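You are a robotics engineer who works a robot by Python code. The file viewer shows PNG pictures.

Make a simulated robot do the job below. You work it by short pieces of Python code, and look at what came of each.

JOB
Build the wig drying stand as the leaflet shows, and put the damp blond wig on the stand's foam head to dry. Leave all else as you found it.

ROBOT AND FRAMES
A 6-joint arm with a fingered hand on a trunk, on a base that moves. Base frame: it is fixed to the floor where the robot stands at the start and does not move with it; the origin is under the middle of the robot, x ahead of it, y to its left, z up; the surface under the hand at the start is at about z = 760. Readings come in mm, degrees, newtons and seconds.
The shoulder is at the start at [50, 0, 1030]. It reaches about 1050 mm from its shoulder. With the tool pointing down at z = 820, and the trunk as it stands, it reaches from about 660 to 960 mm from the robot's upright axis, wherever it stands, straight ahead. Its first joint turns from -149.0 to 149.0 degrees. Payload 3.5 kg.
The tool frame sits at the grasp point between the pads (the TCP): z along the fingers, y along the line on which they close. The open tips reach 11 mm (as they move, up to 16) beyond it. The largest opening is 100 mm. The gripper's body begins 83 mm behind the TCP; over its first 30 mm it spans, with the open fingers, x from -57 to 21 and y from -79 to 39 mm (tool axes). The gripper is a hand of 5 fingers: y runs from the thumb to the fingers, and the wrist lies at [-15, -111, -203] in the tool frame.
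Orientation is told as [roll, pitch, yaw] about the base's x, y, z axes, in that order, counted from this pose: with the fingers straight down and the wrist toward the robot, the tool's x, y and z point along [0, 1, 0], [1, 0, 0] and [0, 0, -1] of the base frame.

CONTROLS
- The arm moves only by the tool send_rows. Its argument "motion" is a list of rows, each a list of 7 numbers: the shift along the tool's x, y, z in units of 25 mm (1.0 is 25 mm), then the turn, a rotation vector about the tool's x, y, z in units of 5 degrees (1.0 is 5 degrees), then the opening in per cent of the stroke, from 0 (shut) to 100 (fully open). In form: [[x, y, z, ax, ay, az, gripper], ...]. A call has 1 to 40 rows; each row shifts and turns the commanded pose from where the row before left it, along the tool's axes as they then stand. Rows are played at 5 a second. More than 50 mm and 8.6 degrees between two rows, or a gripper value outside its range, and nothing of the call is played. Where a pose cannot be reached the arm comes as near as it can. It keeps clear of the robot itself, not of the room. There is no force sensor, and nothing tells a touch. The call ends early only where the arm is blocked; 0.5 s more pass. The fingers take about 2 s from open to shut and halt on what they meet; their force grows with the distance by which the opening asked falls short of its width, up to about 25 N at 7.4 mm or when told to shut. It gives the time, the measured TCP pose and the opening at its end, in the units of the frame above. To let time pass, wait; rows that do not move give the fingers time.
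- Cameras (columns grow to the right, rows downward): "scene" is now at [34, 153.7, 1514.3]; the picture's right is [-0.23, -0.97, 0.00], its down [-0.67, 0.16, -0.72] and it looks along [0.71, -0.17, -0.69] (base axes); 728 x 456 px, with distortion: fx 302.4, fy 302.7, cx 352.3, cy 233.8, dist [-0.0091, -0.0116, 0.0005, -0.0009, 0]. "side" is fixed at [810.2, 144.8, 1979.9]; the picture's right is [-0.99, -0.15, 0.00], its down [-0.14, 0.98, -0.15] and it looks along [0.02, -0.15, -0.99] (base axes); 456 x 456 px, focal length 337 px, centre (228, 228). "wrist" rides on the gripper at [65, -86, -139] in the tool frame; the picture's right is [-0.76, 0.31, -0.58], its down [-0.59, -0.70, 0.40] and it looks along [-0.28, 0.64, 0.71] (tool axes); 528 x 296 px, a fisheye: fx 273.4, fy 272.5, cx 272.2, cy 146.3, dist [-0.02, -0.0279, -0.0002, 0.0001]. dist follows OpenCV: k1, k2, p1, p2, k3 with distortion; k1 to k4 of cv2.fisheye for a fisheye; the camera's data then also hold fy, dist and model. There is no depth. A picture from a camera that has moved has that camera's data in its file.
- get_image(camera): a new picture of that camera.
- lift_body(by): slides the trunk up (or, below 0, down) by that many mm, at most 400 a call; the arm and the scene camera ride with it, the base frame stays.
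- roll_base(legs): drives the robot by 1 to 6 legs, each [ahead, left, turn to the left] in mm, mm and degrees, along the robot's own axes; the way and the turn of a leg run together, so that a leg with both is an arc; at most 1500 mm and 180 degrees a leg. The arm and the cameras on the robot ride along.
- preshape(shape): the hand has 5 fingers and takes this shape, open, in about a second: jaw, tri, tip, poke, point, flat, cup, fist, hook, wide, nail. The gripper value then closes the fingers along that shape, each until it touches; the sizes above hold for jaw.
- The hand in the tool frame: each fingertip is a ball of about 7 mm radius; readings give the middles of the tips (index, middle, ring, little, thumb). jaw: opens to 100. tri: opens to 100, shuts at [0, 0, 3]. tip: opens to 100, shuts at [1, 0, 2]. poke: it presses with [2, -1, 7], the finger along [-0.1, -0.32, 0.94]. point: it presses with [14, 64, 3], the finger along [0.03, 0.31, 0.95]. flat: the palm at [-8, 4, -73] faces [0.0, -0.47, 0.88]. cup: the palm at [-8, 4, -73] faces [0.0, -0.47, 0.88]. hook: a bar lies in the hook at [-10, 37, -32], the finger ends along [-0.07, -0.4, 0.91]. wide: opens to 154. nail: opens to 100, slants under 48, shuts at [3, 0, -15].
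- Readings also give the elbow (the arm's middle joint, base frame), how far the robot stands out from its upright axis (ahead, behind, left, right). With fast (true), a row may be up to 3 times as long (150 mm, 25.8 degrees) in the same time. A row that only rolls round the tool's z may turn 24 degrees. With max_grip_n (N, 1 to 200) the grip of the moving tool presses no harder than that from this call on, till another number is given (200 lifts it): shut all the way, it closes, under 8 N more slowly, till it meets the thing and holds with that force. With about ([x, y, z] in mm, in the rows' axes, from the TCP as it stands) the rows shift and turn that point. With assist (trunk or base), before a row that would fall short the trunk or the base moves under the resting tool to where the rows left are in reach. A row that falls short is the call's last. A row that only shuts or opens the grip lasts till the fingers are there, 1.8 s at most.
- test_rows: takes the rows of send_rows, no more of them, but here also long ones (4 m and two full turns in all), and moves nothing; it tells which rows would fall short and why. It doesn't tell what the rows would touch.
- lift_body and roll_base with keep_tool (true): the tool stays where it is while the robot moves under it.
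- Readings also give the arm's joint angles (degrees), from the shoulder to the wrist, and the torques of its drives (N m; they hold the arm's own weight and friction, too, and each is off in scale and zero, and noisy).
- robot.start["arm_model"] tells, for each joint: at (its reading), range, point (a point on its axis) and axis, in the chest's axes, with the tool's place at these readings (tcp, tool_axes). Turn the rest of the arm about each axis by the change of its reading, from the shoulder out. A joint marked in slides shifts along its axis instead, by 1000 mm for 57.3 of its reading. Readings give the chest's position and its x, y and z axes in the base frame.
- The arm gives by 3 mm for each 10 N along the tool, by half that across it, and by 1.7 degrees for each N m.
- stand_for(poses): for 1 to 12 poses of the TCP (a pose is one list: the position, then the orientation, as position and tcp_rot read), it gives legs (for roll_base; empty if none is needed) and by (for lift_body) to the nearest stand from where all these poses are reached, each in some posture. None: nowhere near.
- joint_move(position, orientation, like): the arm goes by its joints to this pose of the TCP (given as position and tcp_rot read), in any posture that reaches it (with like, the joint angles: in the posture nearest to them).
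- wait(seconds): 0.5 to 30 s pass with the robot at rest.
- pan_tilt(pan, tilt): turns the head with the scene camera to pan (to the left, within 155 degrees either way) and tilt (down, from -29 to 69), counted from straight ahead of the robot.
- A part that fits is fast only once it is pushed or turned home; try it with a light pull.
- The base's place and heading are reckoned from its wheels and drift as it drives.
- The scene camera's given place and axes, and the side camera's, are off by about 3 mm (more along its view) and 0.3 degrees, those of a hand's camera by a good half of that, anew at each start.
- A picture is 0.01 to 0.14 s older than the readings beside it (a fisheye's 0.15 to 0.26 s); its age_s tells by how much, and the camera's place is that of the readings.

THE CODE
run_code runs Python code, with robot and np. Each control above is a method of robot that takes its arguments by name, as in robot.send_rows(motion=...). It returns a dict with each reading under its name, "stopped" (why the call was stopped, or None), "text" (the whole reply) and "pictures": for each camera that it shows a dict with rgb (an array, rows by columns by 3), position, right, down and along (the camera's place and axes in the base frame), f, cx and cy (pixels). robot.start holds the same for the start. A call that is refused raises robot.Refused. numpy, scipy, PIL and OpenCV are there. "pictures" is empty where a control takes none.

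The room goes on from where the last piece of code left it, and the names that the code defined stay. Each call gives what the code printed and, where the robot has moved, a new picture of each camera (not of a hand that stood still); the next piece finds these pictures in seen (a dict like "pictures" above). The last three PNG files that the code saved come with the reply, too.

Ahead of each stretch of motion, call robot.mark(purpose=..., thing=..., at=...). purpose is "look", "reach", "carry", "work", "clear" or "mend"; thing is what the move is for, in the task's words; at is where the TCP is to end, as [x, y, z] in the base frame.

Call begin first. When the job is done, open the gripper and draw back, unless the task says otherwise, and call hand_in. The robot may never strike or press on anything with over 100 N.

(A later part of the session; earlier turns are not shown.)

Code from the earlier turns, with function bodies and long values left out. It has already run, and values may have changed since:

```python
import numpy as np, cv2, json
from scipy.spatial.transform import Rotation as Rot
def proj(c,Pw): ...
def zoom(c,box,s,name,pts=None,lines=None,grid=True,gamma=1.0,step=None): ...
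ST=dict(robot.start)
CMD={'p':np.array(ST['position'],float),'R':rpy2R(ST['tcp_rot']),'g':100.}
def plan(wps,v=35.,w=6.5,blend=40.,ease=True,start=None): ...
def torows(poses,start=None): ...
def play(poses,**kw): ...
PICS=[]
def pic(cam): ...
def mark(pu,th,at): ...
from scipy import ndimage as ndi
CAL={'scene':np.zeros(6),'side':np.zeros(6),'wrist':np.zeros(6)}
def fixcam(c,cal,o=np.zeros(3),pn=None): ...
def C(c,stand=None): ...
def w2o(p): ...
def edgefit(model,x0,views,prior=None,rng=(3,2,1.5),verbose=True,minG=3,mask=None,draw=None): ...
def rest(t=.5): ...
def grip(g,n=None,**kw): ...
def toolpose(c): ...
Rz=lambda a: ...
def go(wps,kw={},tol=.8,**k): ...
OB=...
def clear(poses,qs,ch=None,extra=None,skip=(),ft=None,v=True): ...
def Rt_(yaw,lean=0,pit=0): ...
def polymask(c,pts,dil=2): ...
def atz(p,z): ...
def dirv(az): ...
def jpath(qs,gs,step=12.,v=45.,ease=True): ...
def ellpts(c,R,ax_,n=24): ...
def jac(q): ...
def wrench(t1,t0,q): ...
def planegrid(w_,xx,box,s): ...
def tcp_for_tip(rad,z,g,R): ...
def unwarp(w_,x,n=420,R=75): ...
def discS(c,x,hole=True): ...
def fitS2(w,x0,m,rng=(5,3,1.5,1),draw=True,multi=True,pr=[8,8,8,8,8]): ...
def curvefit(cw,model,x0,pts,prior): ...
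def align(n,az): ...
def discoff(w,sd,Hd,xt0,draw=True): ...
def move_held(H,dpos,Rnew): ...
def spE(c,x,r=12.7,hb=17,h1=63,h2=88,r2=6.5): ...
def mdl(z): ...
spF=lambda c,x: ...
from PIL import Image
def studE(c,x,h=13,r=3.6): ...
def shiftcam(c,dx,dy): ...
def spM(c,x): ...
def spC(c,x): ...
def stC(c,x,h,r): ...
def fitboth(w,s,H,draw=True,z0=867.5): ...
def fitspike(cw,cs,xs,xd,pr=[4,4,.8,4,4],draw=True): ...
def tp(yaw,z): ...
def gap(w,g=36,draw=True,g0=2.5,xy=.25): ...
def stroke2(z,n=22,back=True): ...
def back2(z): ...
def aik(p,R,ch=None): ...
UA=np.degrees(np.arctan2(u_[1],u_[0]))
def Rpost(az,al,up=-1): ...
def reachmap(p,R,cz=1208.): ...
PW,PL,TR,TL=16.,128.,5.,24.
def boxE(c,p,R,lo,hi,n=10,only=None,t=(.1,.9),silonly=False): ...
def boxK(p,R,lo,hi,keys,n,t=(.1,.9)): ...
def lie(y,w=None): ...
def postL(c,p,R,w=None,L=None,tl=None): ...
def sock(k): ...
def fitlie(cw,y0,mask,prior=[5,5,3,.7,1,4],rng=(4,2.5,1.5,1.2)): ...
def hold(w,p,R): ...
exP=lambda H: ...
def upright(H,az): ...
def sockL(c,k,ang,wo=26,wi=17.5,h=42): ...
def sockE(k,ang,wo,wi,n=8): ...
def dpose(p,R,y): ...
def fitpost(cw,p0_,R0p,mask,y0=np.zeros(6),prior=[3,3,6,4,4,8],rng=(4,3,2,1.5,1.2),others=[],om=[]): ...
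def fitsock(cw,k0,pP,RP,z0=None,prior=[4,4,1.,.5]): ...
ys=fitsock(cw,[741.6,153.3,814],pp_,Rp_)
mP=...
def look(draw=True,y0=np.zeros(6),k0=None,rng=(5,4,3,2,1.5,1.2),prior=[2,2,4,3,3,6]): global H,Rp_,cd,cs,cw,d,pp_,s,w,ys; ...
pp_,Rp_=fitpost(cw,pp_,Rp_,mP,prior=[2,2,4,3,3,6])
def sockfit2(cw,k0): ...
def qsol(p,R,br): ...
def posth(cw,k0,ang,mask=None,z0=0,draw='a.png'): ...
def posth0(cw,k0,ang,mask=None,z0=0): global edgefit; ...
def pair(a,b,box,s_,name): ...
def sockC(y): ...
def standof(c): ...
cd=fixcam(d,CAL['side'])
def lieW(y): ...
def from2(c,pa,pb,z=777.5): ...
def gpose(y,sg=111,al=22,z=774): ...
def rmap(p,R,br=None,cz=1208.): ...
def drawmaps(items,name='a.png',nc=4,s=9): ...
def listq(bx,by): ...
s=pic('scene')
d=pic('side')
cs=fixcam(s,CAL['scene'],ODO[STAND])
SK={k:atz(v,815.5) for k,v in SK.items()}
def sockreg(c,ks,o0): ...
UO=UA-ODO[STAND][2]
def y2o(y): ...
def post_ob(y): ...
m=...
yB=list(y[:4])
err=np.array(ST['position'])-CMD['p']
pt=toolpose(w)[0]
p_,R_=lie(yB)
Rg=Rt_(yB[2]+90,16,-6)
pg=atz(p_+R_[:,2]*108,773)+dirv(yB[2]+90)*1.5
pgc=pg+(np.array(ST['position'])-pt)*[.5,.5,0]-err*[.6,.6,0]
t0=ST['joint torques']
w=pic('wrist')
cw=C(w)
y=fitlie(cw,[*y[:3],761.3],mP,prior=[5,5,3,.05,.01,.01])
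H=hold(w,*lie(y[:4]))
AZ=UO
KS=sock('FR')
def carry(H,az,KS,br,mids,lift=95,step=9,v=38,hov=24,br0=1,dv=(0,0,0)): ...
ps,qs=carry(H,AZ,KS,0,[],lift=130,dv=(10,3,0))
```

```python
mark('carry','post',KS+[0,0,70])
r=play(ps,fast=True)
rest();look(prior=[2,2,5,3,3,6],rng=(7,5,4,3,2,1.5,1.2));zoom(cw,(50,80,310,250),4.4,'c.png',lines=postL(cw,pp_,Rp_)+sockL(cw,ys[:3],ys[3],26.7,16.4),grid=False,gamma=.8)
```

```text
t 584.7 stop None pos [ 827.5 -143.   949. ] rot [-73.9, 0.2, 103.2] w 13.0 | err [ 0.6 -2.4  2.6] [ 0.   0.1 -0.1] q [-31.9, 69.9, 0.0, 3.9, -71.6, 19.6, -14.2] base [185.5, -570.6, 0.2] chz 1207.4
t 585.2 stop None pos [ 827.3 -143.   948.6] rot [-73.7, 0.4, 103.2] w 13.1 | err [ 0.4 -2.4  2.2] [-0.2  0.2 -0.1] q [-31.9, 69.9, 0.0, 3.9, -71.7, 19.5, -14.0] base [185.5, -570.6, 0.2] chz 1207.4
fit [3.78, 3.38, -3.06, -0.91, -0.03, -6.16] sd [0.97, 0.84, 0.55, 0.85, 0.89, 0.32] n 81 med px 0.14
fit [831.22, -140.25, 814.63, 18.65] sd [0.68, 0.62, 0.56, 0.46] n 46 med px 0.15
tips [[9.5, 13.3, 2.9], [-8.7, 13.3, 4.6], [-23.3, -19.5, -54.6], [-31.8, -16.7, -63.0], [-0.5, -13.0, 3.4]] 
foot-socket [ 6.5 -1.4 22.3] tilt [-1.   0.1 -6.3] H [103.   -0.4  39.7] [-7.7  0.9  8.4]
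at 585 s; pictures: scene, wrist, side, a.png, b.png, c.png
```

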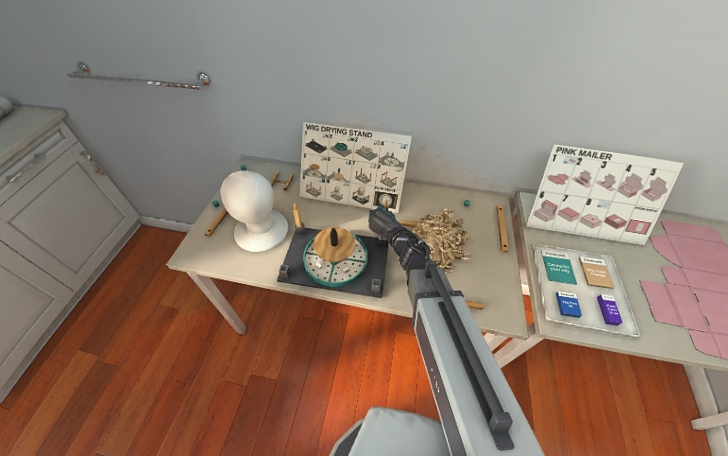

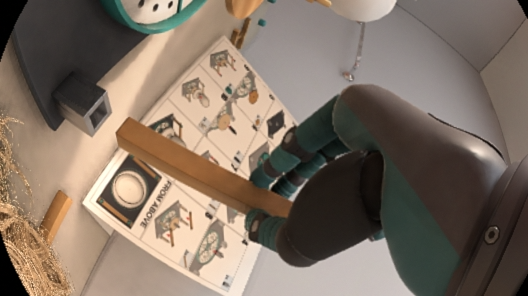

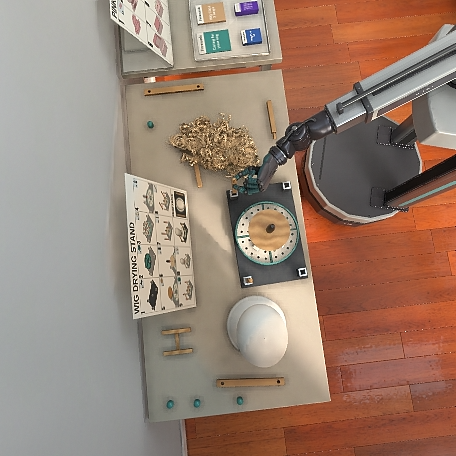

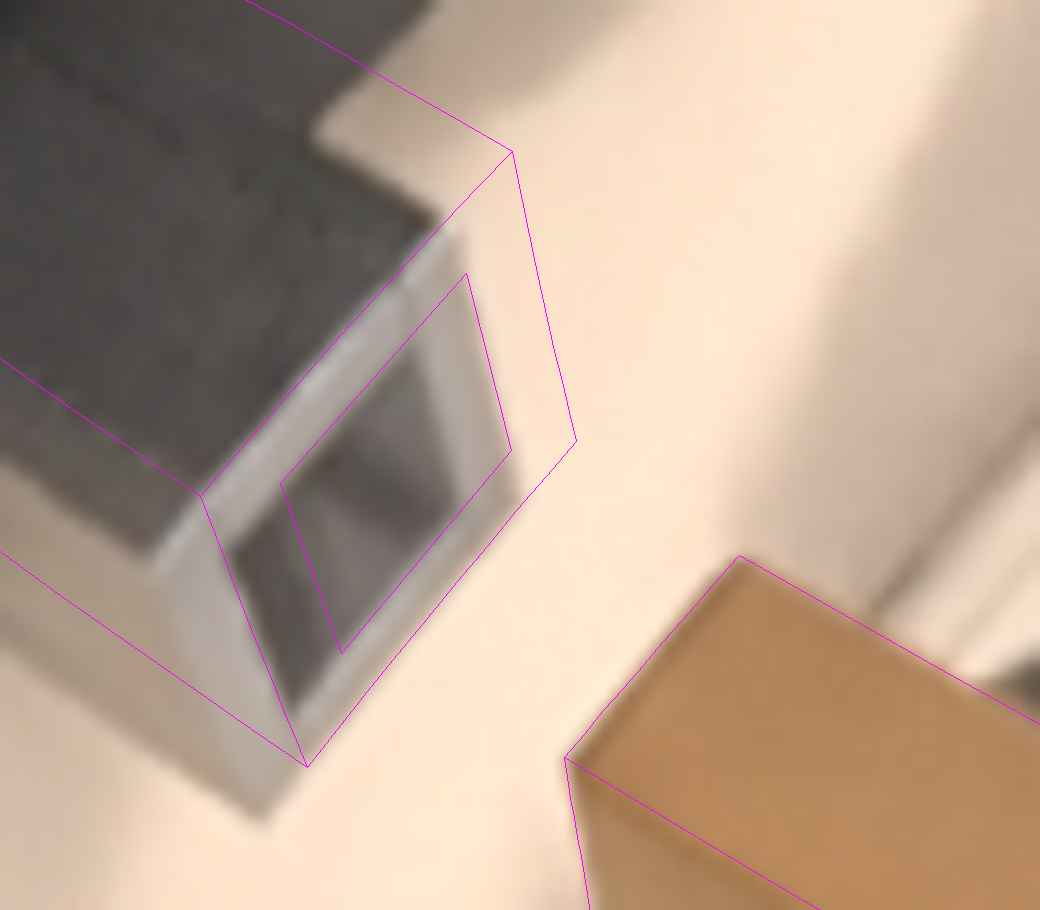

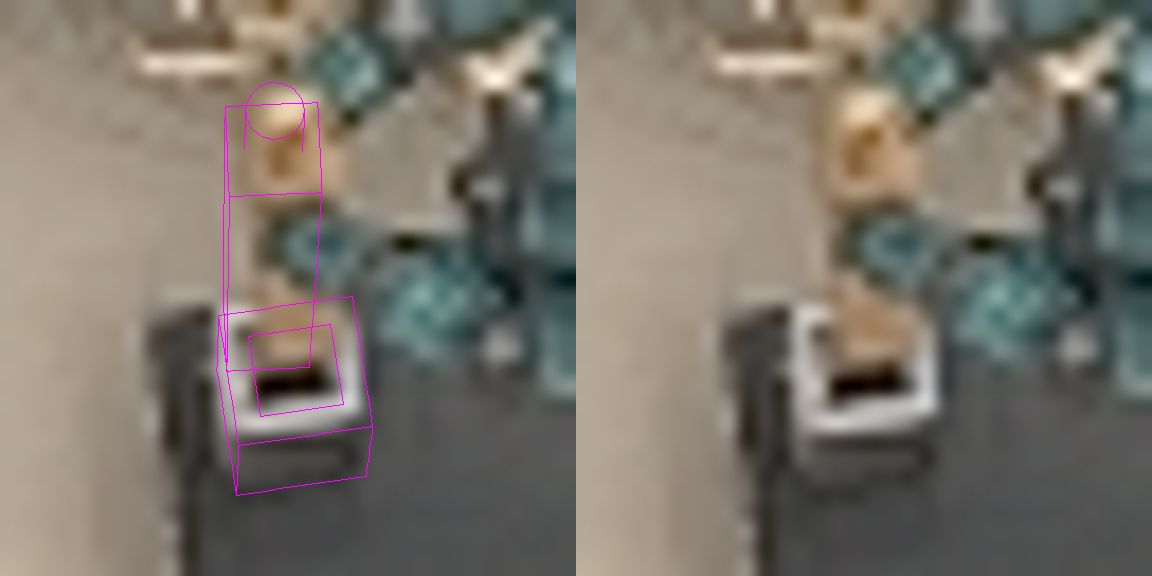

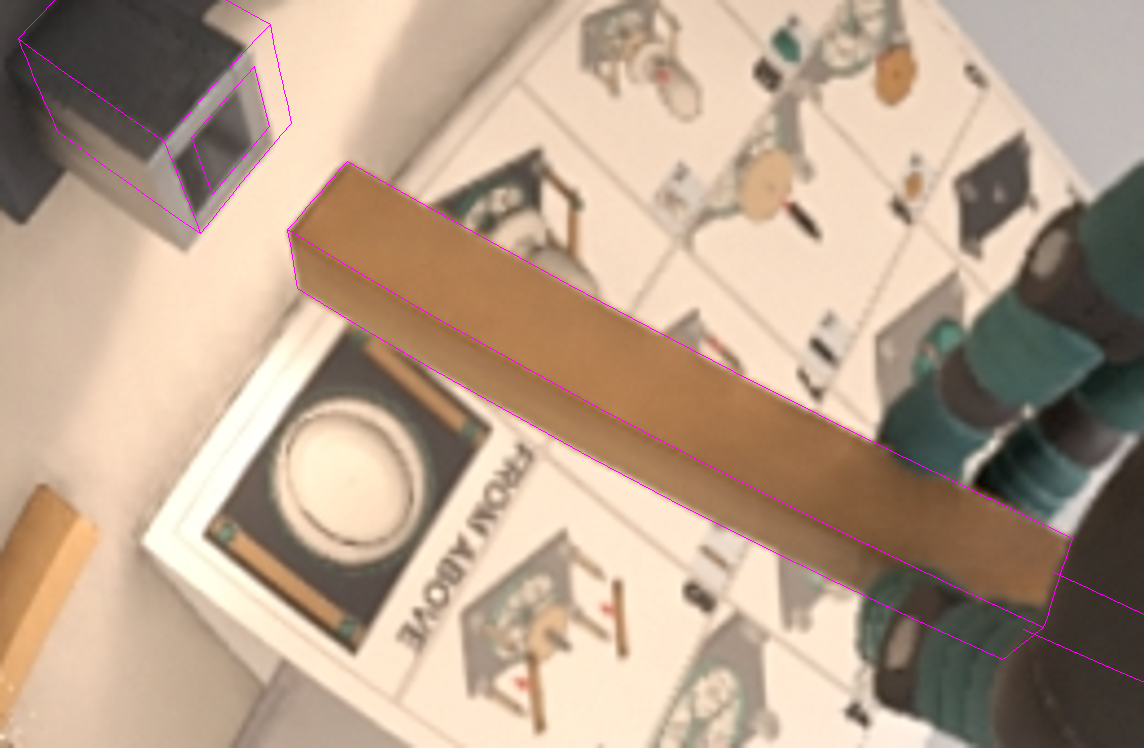

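```python
def gradscore(c,E):
    img=ndi.gaussian_filter(c['rgb'].astype(float),(.6,.6,0));sc=[]
    for e in E:
        q=proj(c,e);dd=q[-1]-q[0];n=np.array([dd[1],-dd[0]])/np.linalg.norm(dd)
        f=lambda P:np.stack([ndi.map_coordinates(img[...,k],[P[:,1],P[:,0]],order=1,mode='nearest') for k in range(3)],1)
        sc.append(np.sqrt(np.linalg.norm(f(q+n*.7)-f(q-n*.7),axis=1)).mean())
    return np.sum(sc)
def fitsock(cw,k0,pP,RP,prior=[4,4,.7,.3]):
    m=polymask(cw,pP+np.array([[a,b,z_] for a in(-8,8) for b in(-8,8) for z_ in (0,60)])@RP.T,2)
    k0=np.array(k0,float);best=max(((gradscore(cw,sockE(k0+[a,b,0],UO,26.7,16.4)),a,b) for a in np.arange(-7,7.1,.7) for b in np.arange(-7,7.1,.7)))
    return edgefit(lambda y:[[(e,0) for e in sockE(y[:3],y[3],26.7,16.4)]],[*(k0+[best[1],best[2],0]),UO],[cw],prior=prior,rng=(1.5,1.2),mask=[m])
def sidereg(cd,ksock,hide=None):
    y=edgefit(lambda y:[[(e,0) for e in sockE(ksock+[y[0],y[1],0],UO,26.7,16.4,6)]],[0,0],[cd],prior=[6,6],rng=(1.5,1.2,1),mask=[hide],verbose=False)
    d=dict(cd);d['position']=cd['position']-[y[0],y[1],0];return d
def fitpost2(w,p0_,R0p,cd2=None,rng=(5,4,3,2,1.5,1.2),mask=None,sfoot=45,yb=-2.7):
    cw=C(w);pt,Rt=toolpose(w);ft=np.array(w['st']['fingertips']);ym=((ft[0,1]+ft[1,1])/2-6.5+ft[4,1]+7.5)/2+yb
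    h=hold(w,p0_,R0p);sg=h[0][0]/-h[1][0,2];g=p0_+R0p[:,2]*sg;g=g+Rt[:,1]*(ym-Rt[:,1]@(g-pt))
    def PP(y):
        D=Rot.from_rotvec(np.radians(y[3:6])).as_matrix();return g+Rt@y[:3]-D@R0p[:,2]*sg,D@R0p
    kw=[k for k,e in boxE(cw,p0_,R0p,[-8,-8,0],[8,8,PL]) if not(k[0]<2 and (k[2] if k[0]==0 else k[1])==1)]
    views=[cw];masks=[mP if mask is None else mask]
    if cd2 is not None:
        ks=[k for k,e in boxE(cd2,p0_,R0p,[-8,-8,0],[8,8,sfoot],silonly=True) if not(k[0]<2 and (k[2] if k[0]==0 else k[1])==1)];views.append(cd2);masks.append(None)
    def M(y):
        p,R=PP(y);out=[[(e,0) for e in boxK(p,R,[-8,-8,0],[8,8,PL],kw,[8,8,30],(.12,.88))]]
        if cd2 is not None:
            c0=proj(cd2,p+R[:,2]*sfoot/2)[0];E=[]
            for e in boxK(p,R,[-8,-8,0],[8,8,sfoot],ks,[6,6,6],(.15,.85)):
                q=proj(cd2,e);dd=q[-1]-q[0];E.append((e,1 if np.array([dd[1],-dd[0]])@(c0-q[0])>0 else -1,(1,0,-1)))
            out.append(E)
        return out
    y=np.zeros(6)
    y=edgefit(lambda y:M(y)[:1],y,views[:1],prior=[4,.25,3,3,3,6],rng=rng,mask=masks[:1],minG=2,verbose=cd2 is None)
    if cd2 is not None:
        y0=y.copy();y=y0+edgefit(lambda z:M(y0+z),np.zeros(6),views,prior=[4,.25,3,3,3,6],rng=(1.5,1.2,1),mask=masks,minG=2)
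    return PP(y)
def show3():
    L=lambda c:postL(c,pp_,Rp_)+sockL(c,ys[:3],ys[3],26.7,16.4)
    q=proj(cw,ys[:3])[0].round();zoom(cw,(q[0]-30,q[1]-35,q[0]+50,q[1]+35),11,'a.png',lines=L(cw),grid=False,gamma=.7)
    q=proj(cd,ys[:3]+[0,0,60])[0].round();i1=zoom(cd2,(q[0]-16,q[1]-16,q[0]+16,q[1]+16),18,None,lines=L(cd2),grid=False,gamma=.7);i2=zoom(cd,(q[0]-16,q[1]-16,q[0]+16,q[1]+16),18,None,grid=False,gamma=.7)
    im=Image.new('RGB',(1152,576));im.paste(i1,(0,0));im.paste(i2,(576,0));im.save('b.png')
def look(new=True,side=True,rng=(5,4,3,2,1.5,1.2),mask=None,sfoot=45):
    global w,cw,s,cs,d,cd,cd2,pp_,Rp_,ys,H
    if new:w=pic('wrist');s=pic('scene');d=pic('side')
    cw=C(w);cs=C(s);cd=C(d);pt,Rt=toolpose(w)
    pp_,Rp_=fitpost2(w,pt+Rt@H[0],Rt@H[1],None,rng,mask);ys=fitsock(cw,KS,pp_,Rp_)
    print('wrist only',(pp_-ys[:3]).round(1),np.degrees(Rot.from_matrix(Rp_@Rz(AZ+180).T).as_rotvec()).round(1))
    hide=polymask(cd,pp_+np.array([[a,b,z_] for a in(-8,8) for b in(-8,8) for z_ in (0,128)])@Rp_.T,1);cd2=sidereg(cd,ys[:3],hide)
    if side:pp_,Rp_=fitpost2(w,pp_,Rp_,cd2,(1.5,1.2),mask,sfoot)
    H=hold(w,pp_,Rp_)
    print('tips',ST['fingertips'],'\nfoot-socket',(pp_-ys[:3]).round(1),'tilt',np.degrees(Rot.from_matrix(Rp_@Rz(AZ+180).T).as_rotvec()).round(1),'H',H[0]);show3()
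KS=atz(KS,815.);look(False,sfoot=35)
```

```text
fit [-0.16, 3.0, 0.27, -0.21, 0.24, -0.03] sd [0.68, 0.55, 0.95, 0.78, 0.91, 0.32] n 81 med px 0.15
fit [833.39, -144.34, 814.15, 18.76] sd [0.62, 0.54, 0.51, 0.29] n 62 med px 0.18
wrist only [ 4.1  2.5 22.9] [-1.2  0.3 -6.3]
fit [0.47, 0.01, 0.15, 0.35, -0.46, -0.11] sd [0.54, 0.24, 0.6, 0.39, 0.61, 0.48] n 42 med px 0.20
tips [[9.5, 13.3, 2.9], [-8.7, 13.3, 4.6], [-23.3, -19.5, -54.6], [-31.8, -16.7, -63.0], [-0.5, -13.0, 3.4]] 
foot-socket [ 7.2  0.3 21.8] tilt [-0.6 -1.7 -2.9] H [103.3  -3.3  42.1]
at 585 s; pictures: a.png, b.png
```

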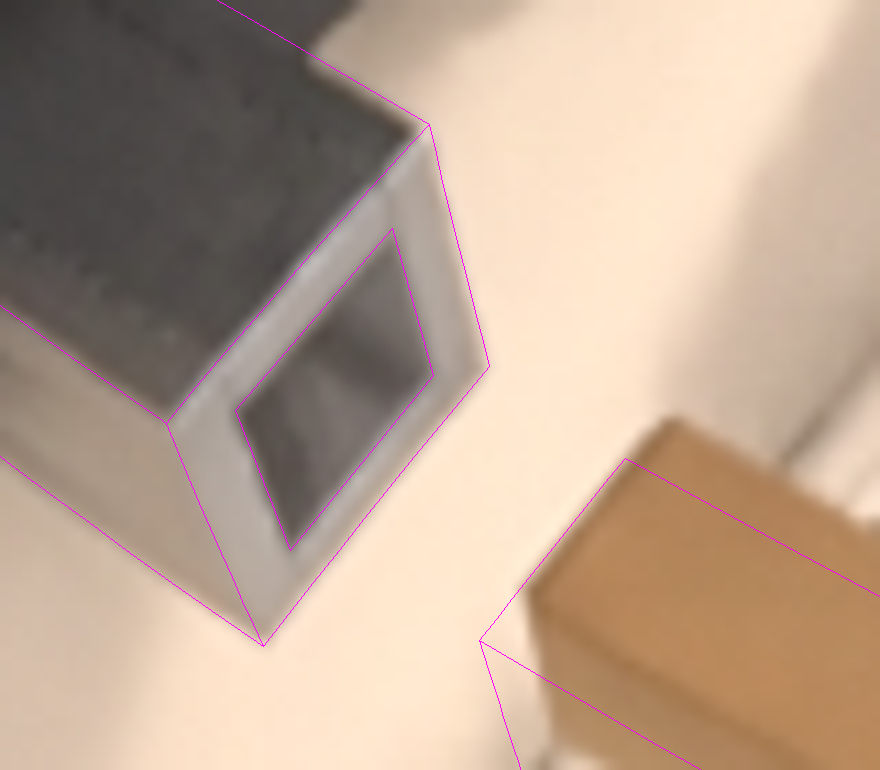

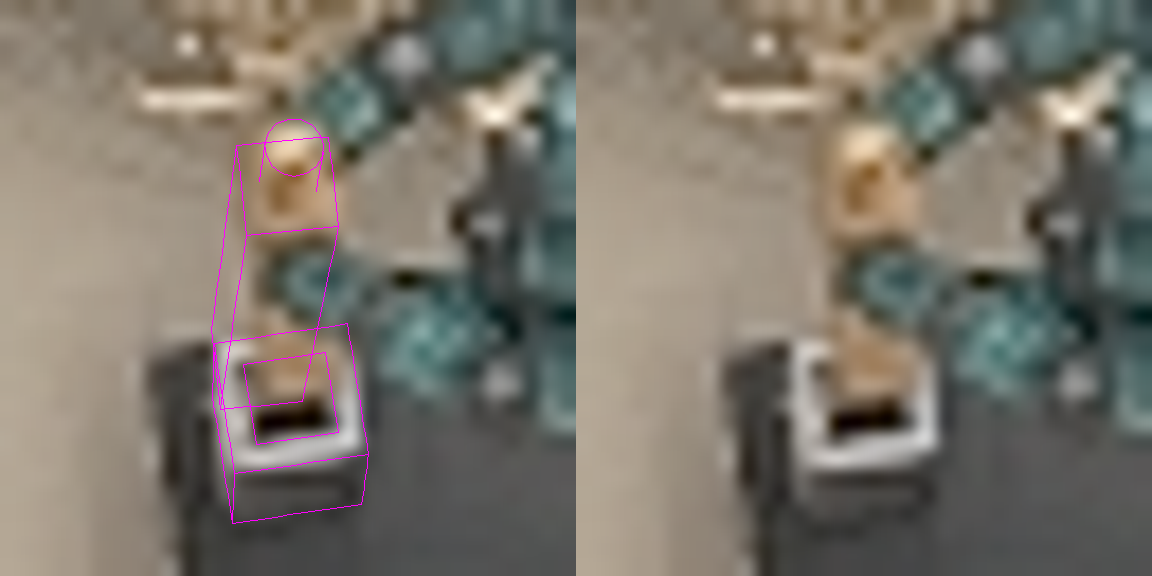

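```python
def slide(w,p,R,dr_foot,dr_grip,sg):
    c=np.array(C(w)['position']);g=p+R[:,2]*sg;un=lambda v:v/np.linalg.norm(v)
    p2=p+un(p-c)*dr_foot;g2=g+un(g-c)*dr_grip
    D=Rot.align_vectors([un(g2-p2)],[R[:,2]])[0].as_matrix();return p2,D@R
def footscore(cd2,p,R,sfoot):
    img=ndi.gaussian_filter(cd2['rgb'].astype(float),(.4,.4,0));ch=img[...,0]-img[...,2];c0=proj(cd2,p+R[:,2]*sfoot/2)[0];sc=[]
    ks=[k for k,e in boxE(cd2,p,R,[-8,-8,0],[8,8,sfoot],silonly=True) if not(k[0]<2 and (k[2] if k[0]==0 else k[1])==1)]
    for e in boxK(p,R,[-8,-8,0],[8,8,sfoot],ks,[8,8,8],(.15,.85)):
        q=proj(cd2,e);dd=q[-1]-q[0];n=np.array([dd[1],-dd[0]]);L=np.linalg.norm(n);n/=L;n*=np.sign(n@(c0-q[0]))
        f=lambda P:ndi.map_coordinates(ch,[P[:,1],P[:,0]],order=1);sc.append((f(q+n*.7)-f(q-n*.7)).mean()*L)
    return sum(sc)
def look(new=True,side=True,rng=(7,5,4,3,2,1.5,1.2),mask=None,sfoot=30,yb=-2.,dr=None,y0=np.zeros(6)):
    global w,cw,s,cs,d,cd,cd2,pp_,Rp_,ys,H
    if new:w=pic('wrist');s=pic('scene');d=pic('side')
    cw=C(w);cs=C(s);cd=C(d);pt,Rt=toolpose(w)
    p,R=fitpost(cw,pt+Rt@H[0],Rt@H[1],mP if mask is None else mask,y0=y0,rng=rng,prior=[2,2,5,3,3,6]);ys=fitsock(cw,KS,p,R)
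    tl=lambda R:np.degrees(Rot.from_matrix(R@Rz(AZ+180).T).as_rotvec()).round(1)
    h=hold(w,p,R);sg=h[0][0]/-h[1][0,2];ft=np.array(w['st']['fingertips']);ym=((ft[0,1]+ft[1,1])/2-6.5+ft[4,1]+7.5)/2+yb
    g=p+R[:,2]*sg;ray_=g-cw['position'];ray_/=np.linalg.norm(ray_);dg=(ym-Rt[:,1]@(g-pt))/(Rt[:,1]@ray_)*.7
    print('wrist only',(p-ys[:3]).round(1),tl(R),'grip slide %.1f'%dg)
    hide=polymask(cd,p+np.array([[a,b,z_] for a in(-9,9) for b in(-9,9) for z_ in (0,128)])@R.T,1);cd2=sidereg(cd,ys[:3],hide)
    if dr is None:
        if side:
            ds=np.arange(-10,8.1,.5);sc=np.array([footscore(cd2,*slide(w,p,R,a,dg,sg),sfoot) for a in ds]);dr=ds[sc.argmax()];print('side slide',dr,(sc[::4]/sc.max()).round(2))
        else:dr=dg
    pp_,Rp_=slide(w,p,R,dr,dg,sg);H=hold(w,pp_,Rp_)
    print('tips',ST['fingertips'],'\nfoot-socket',(pp_-ys[:3]).round(1),'tilt',tl(Rp_),'H',H[0]);show3()
H=(np.array([103.,-.4,39.7]),hold(w,pp_,Rz(AZ+180-6.3))[1]);look(False)
```

```text
fit [0.5, 2.17, 0.03, -1.16, 0.32, -0.02] sd [0.88, 0.76, 0.54, 0.75, 0.88, 0.32] n 81 med px 0.14
fit [833.39, -144.34, 814.15, 18.76] sd [0.62, 0.54, 0.51, 0.29] n 62 med px 0.18
wrist only [ 4.2  2.6 22.8] [-1.2  0.3 -6.3] grip slide -3.4
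side slide -5.5 [0.8 0.9 0.8 0.9 0.8 0.6 0.4 0.2 0.1 0.1]
tips [[9.5, 13.3, 2.9], [-8.7, 13.3, 4.6], [-23.3, -19.5, -54.6], [-31.8, -16.7, -63.0], [-0.5, -13.0, 3.4]] 
foot-socket [ 0.5 -0.7 25.2] tilt [-1.8  0.9 -6.3] H [102.   -2.7  34.7]
at 585 s; pictures: a.png, b.png
```

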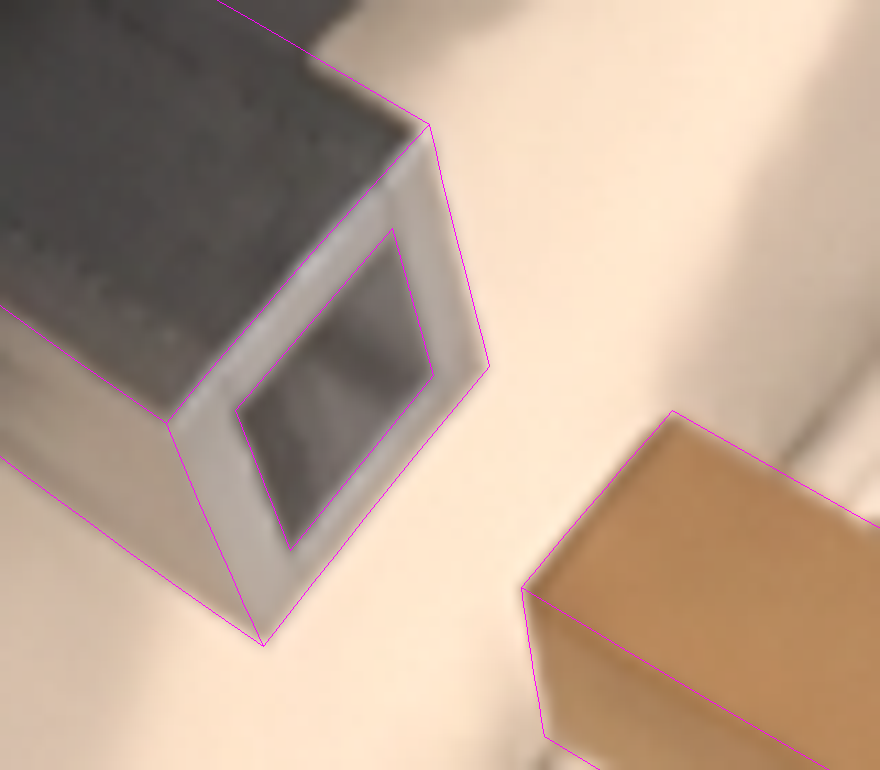

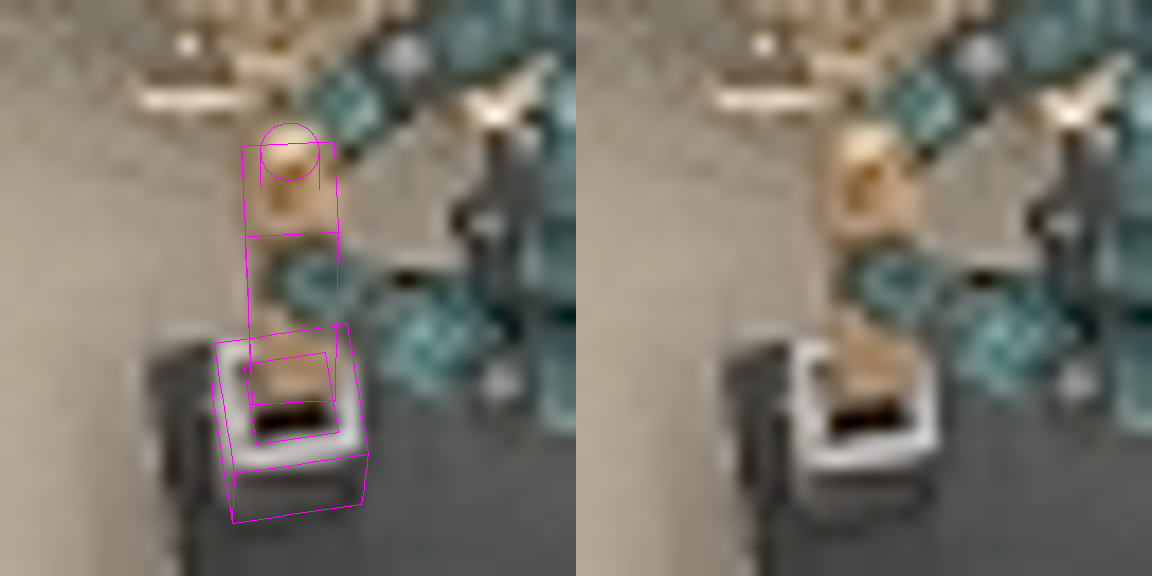

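```python
def approach(dz_left=3.,rot=True,v=9):
    Rn=(Rz(AZ+180)@Rp_.T@CMD['R']) if rot else CMD['R'].copy();dp=ys[:3]+[0,0,dz_left]-pp_
    ps=plan([(move_held(H,dp,Rn),Rn,0)],v=v,w=2.5);return play(ps)
r=approach(3);look(rng=(5,4,3,2,1.5,1.2))
```

```text
t 586.7 stop None pos [ 824.3 -143.9  925.4] rot [-75.4, -0.9, 109.5] w 13.1 | err [-0.4  0.2  1.3] [-0.3 -0.2 -0.2] q [-29.3, 66.9, 0.0, 4.7, -70.4, 29.3, -18.2] base [185.5, -570.6, 0.2] chz 1207.4
fit [4.08, 4.56, -1.1, -1.24, 1.0, -0.27] sd [0.88, 0.93, 0.43, 0.84, 0.79, 0.28] n 80 med px 0.11
fit [831.26, -143.07, 814.25, 18.89] sd [1.04, 1.1, 0.72, 0.29] n 29 med px 0.29
wrist only [3.1 4.4 1.8] [-1.3  0.9 -0.3] grip slide -5.3
side slide -7.0 [0.6 1.  1.  0.9 0.7 0.5 0.4 0.3 0.2 0.1]
tips [[9.5, 13.3, 2.9], [-8.7, 13.3, 4.6], [-23.3, -19.5, -54.6], [-31.8, -16.7, -63.0], [-0.5, -13.0, 3.4]] 
foot-socket [-1.3 -0.3  4.6] tilt [-1.8  1.3 -0.3] H [101.   -4.4  31.4]
at 587 s; pictures: scene, wrist, side, a.png, b.png
```

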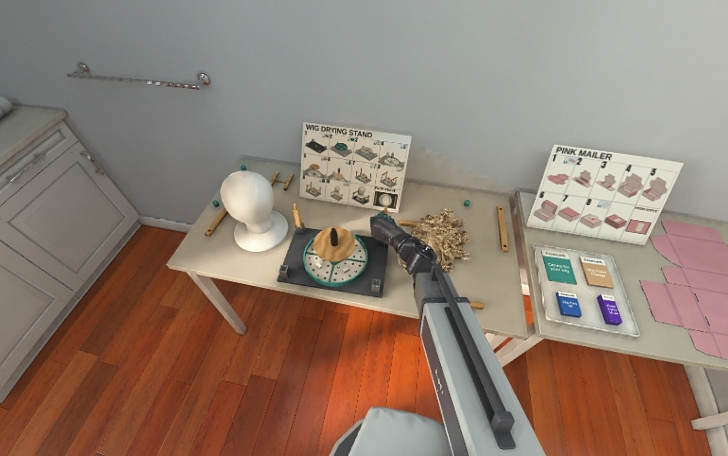

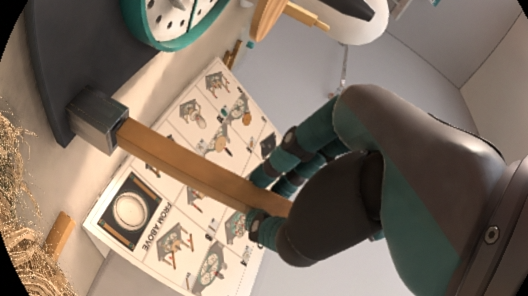

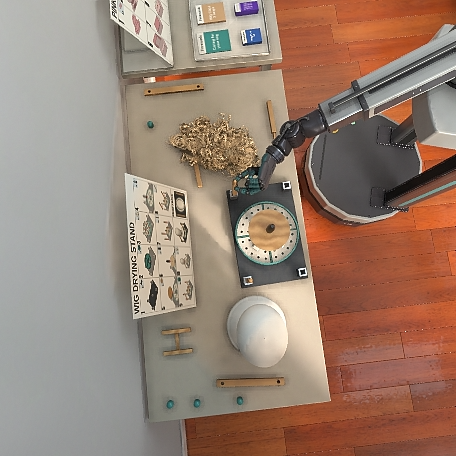

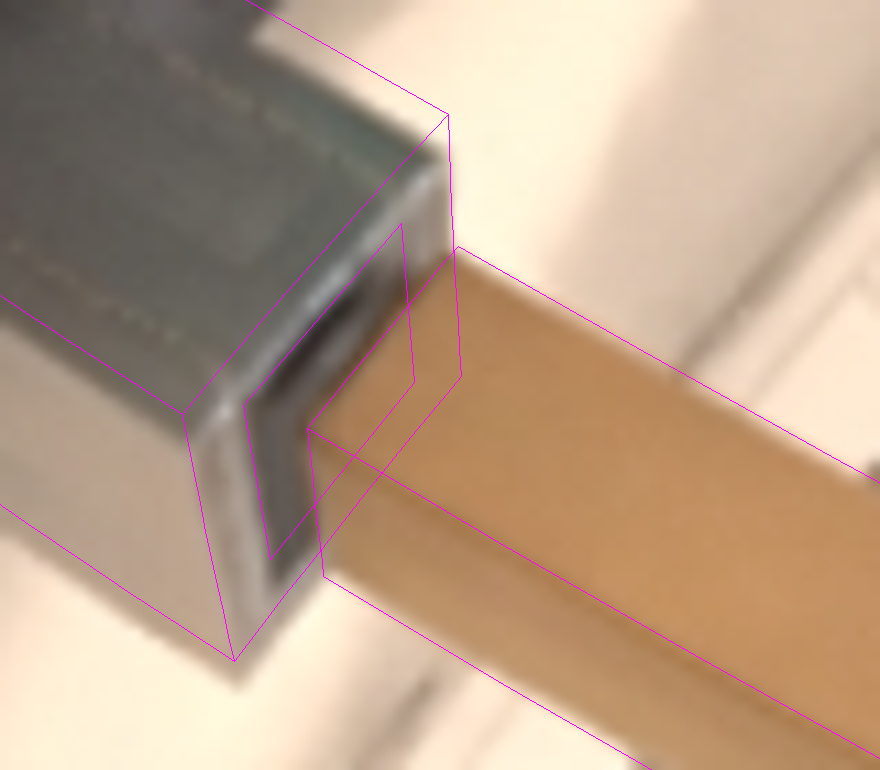

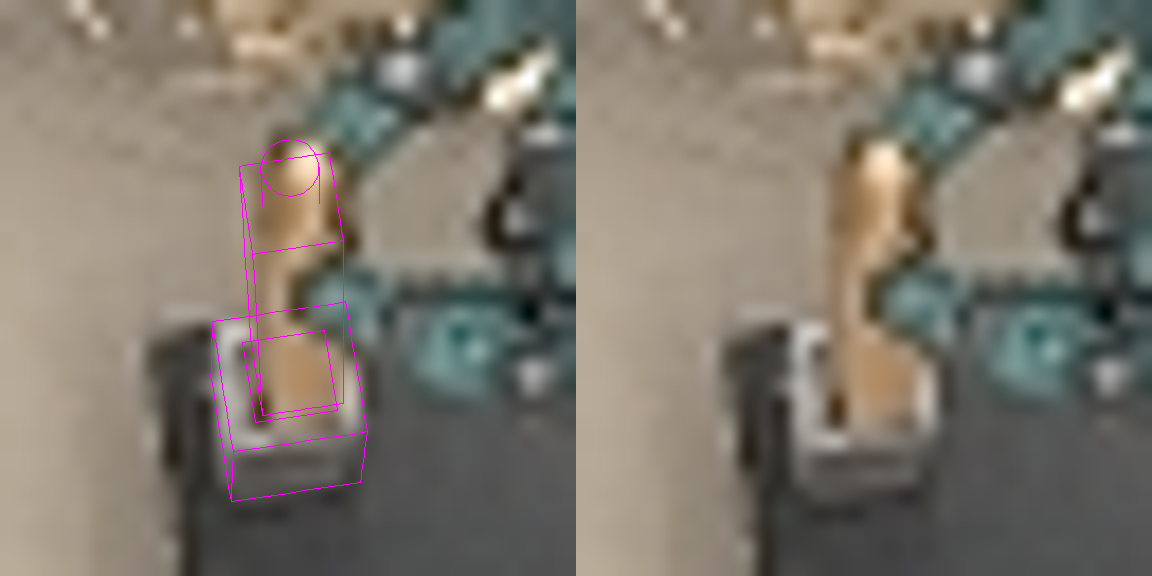

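```python
def sockV(cw,k,ang,hid):
    R=Rz(ang);k=np.array(k,float)
    keys=[kk for kk,e in boxE(cw,k,R,[-13.35,-13.35,-42],[13.35,13.35,0]) if kk[0]==2]
    E=sockE(k,ang,26.7,16.4,10)+boxK(k,R,[-13.35,-13.35,-24],[13.35,13.35,0],keys,[0,0,10]);out=[]
    for e in E:
        q=proj(cw,e).round().astype(int).clip(0,[527,295]);out.append(~hid[q[:,1],q[:,0]])
    def M(k,a=ang):
        E=sockE(k,a,26.7,16.4,10)+boxK(np.array(k),Rz(a),[-13.35,-13.35,-24],[13.35,13.35,0],keys,[0,0,10]);return [e[v] for e,v in zip(E,out) if v.sum()>2]
    return M
def fitsock(cw,k0,pP,RP,prior=[4,4,.5,.3]):
    m=polymask(cw,pP+np.array([[a,b,z_] for a in(-8,8) for b in(-8,8) for z_ in (0,60)])@RP.T,2)
    k0=np.array(k0,float);M=sockV(cw,k0,UO,m);best=max(((gradscore(cw,M(k0+[a,b,0])),a,b) for a in np.arange(-7,7.1,.6) for b in np.arange(-7,7.1,.6)))
    k1=k0+[best[1],best[2],0];M=sockV(cw,k1,UO,m)
    y=edgefit(lambda y:[[(e,0) for e in M([y[0],y[1],k1[2]])]],k1[:2],[cw],prior=prior[:2],rng=(1.5,1.2),mask=[m]);return np.r_[y,k1[2],UO]
KS=np.array([833.2,-143.5,814.5]);look(False,rng=(3,2,1.5,1.2))
```

```text
fit [3.68, 3.97, -2.64, 0.27, -0.24, -0.01] sd [0.89, 0.93, 0.41, 0.83, 0.79, 0.28] n 80 med px 0.11
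fit [834.02, -142.48] sd [0.11, 0.11] n 59 med px 0.20
wrist only [0.1 3.5 1.7] [-1.5  1.1 -0.3] grip slide -5.5
side slide -6.0 [0.5 0.9 1.  0.9 0.8 0.6 0.5 0.4 0.3 0.2]
tips [[9.5, 13.3, 2.9], [-8.7, 13.3, 4.6], [-23.3, -19.5, -54.6], [-31.8, -16.7, -63.0], [-0.5, -13.0, 3.4]] 
foot-socket [-3.6 -0.5  4.1] tilt [-1.6  1.1 -0.3] H [101.2  -4.1  32. ]
at 587 s; pictures: a.png, b.png
```

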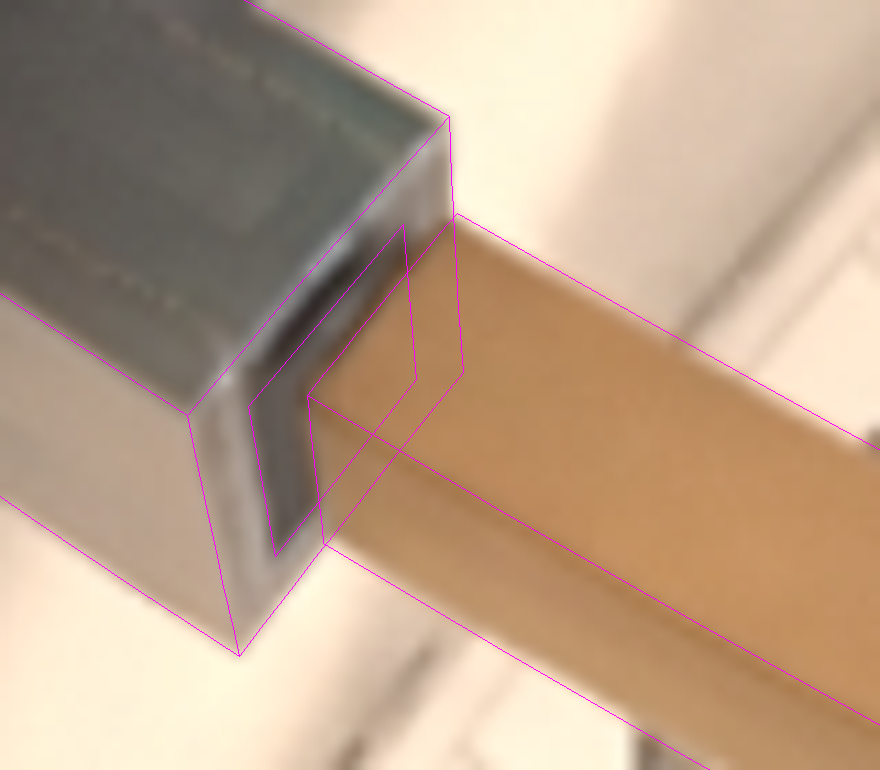

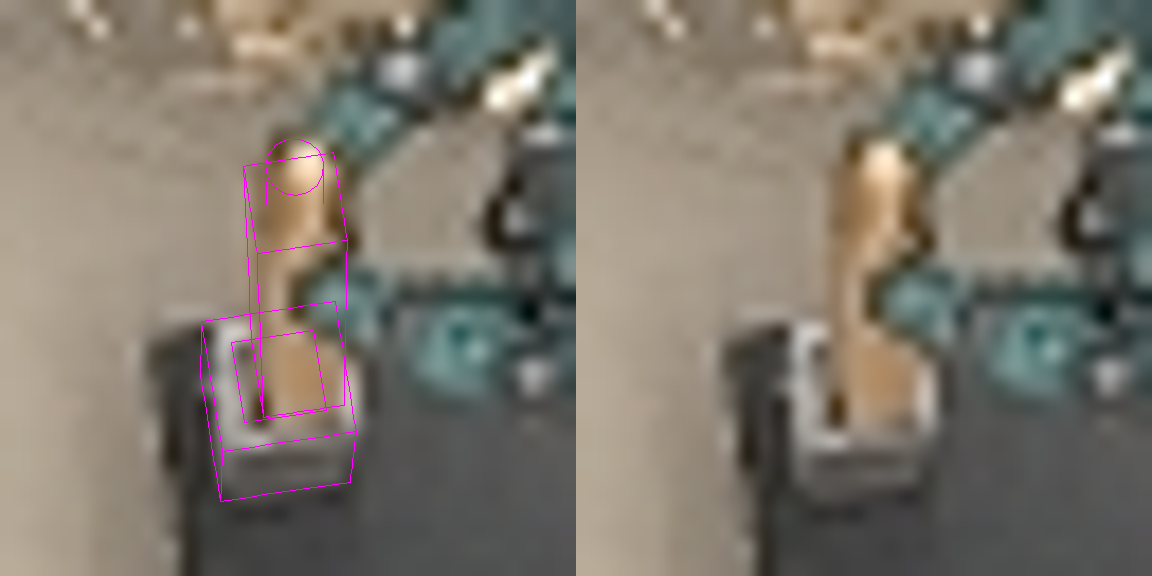

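```python
d0=[c for c in PICS if c['cam']=='side' and 569<c['st']['time_s']<571][0];cd0=fixcam(d0,CAL['side'])
SSK={}
for k in SK:
    y=edgefit(lambda y:[[(e,0) for e in sockE([y[0],y[1],815],UA,26.7,16.4,6)]],SK[k][:2],[cd0],prior=[6,6],rng=(1.2,1,1));SSK[k]=np.r_[y,815]
im=Image.new('RGB',(1200,300))
for i,k in enumerate(SK):
    q=proj(cd0,SSK[k])[0].round();im.paste(zoom(cd0,(q[0]-7,q[1]-7,q[0]+8,q[1]+8),20,None,lines=sockE(SSK[k],UA,26.7,16.4),grid=False),(300*i,0))
im.save('c.png')
def sidereg(cd,ksock,hide=None):
    k=min(SSK,key=lambda k:np.linalg.norm(w2o(SSK[k])-ksock));d=dict(cd);d['position']=cd['position']+(ksock-w2o(SSK[k]));return d
look(False,rng=(3,2,1.5,1.2))
```

```text
fit [739.09, 139.24] sd [0.36, 0.25] n 45 med px 0.16
fit [830.13, -157.4] sd [0.29, 0.31] n 44 med px 0.21
fit [557.5, 84.06] sd [0.28, 0.28] n 44 med px 0.16
fit [648.01, -213.13] sd [0.31, 0.33] n 40 med px 0.20
fit [3.61, 3.9, -2.39, 0.09, -0.08, 0.0] sd [0.88, 0.93, 0.42, 0.83, 0.79, 0.28] n 80 med px 0.11
fit [834.02, -142.48] sd [0.11, 0.11] n 59 med px 0.20
wrist only [0.2 3.6 1.7] [-1.5  1.  -0.3] grip slide -5.5
side slide -5.0 [0.5 0.8 1.  1.  0.9 0.7 0.6 0.4 0.3 0.2]
tips [[9.5, 13.3, 2.9], [-8.7, 13.3, 4.6], [-23.3, -19.5, -54.6], [-31.8, -16.7, -63.0], [-0.5, -13.0, 3.4]] 
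foot-socket [-3.   0.2  3.7] tilt [-1.2  0.8 -0.3] H [101.3  -3.6  32.9]
at 587 s; pictures: c.png, a.png, b.png
```

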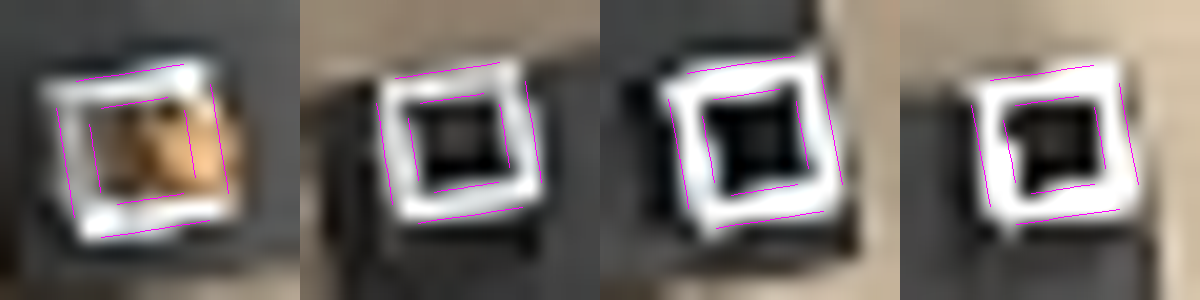

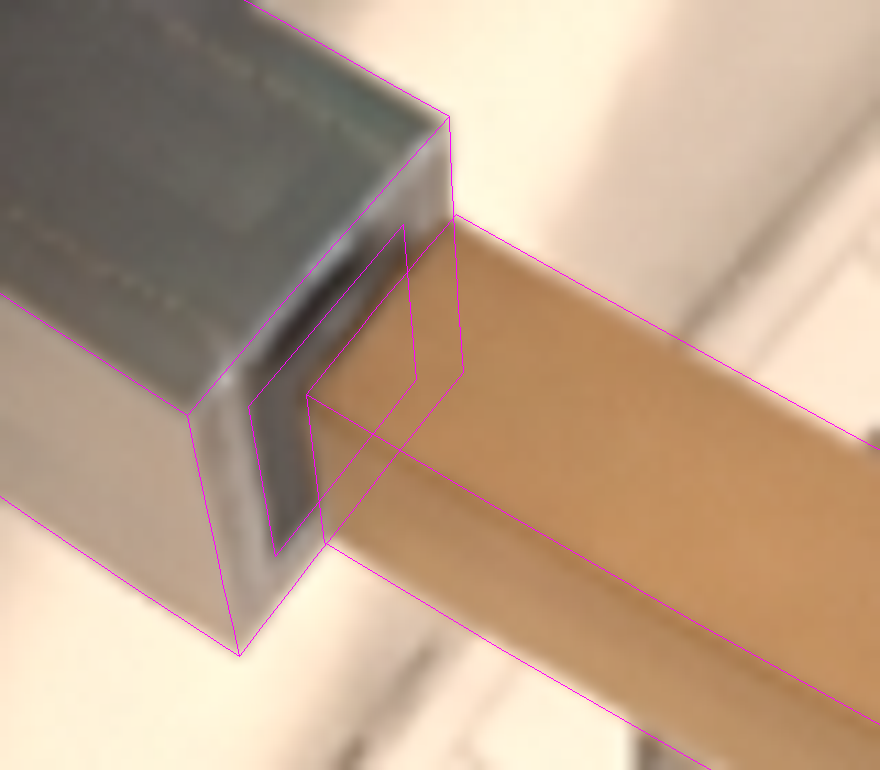

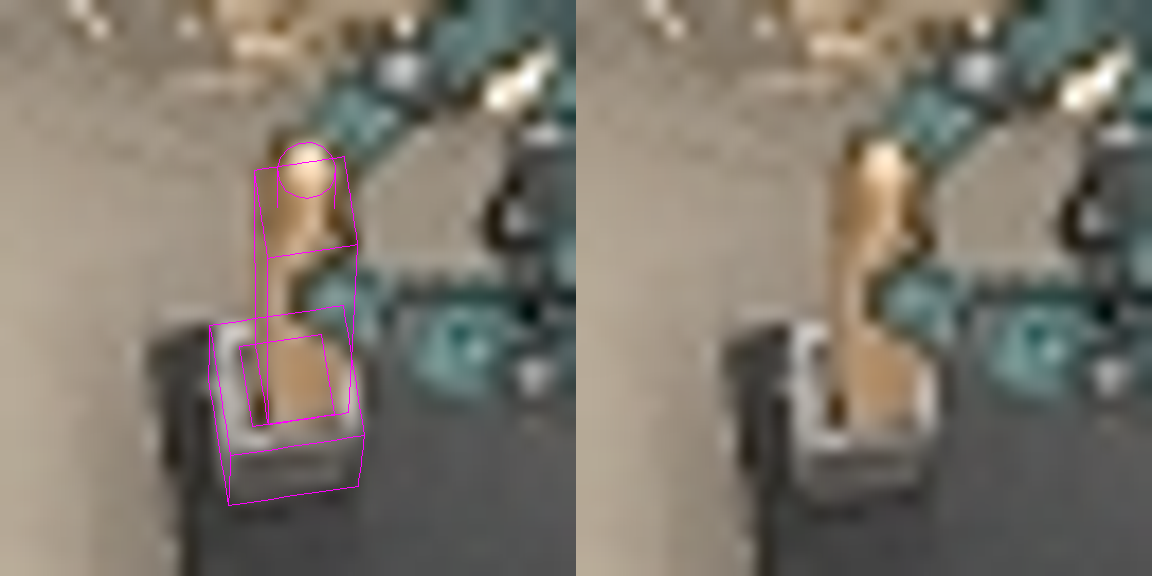

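```python
p=CMD['p'].copy();R=CMD['R'].copy()
r=play([(p+[1.8,-.1,-.8],R,0),(p+[3.2,-.2,-2],R,0)]);look(rng=(3,2,1.5,1.2))
```

```text
t 587.5 stop None pos [ 829.3 -144.2  923.6] rot [-75.4, -0.9, 109.4] w 13.1 | err [1.4 0.1 1.5] [-0.3 -0.2 -0.3] q [-29.1, 67.0, 0.0, 4.8, -70.7, 29.5, -17.9] base [185.5, -570.6, 0.2] chz 1207.4
fit [3.69, 4.0, -1.72, -0.66, 0.58, -0.18] sd [0.86, 0.91, 0.43, 0.84, 0.79, 0.27] n 83 med px 0.12
fit [834.59, -144.57] sd [0.13, 0.11] n 63 med px 0.20
wrist only [3.7 3.7 0.6] [-1.8  1.3 -0.6] grip slide -5.5
side slide -5.0 [0.7 0.9 1.  1.  0.9 0.8 0.6 0.5 0.3 0.2]
tips [[9.5, 13.3, 2.9], [-8.7, 13.3, 4.6], [-23.3, -19.5, -54.6], [-31.8, -16.7, -63.0], [-0.5, -13.0, 3.4]] 
foot-socket [0.5 0.3 2.6] tilt [-1.5  1.1 -0.6] H [101.2  -4.   32.1]
at 588 s; pictures: scene, wrist, side, a.png, b.png
```

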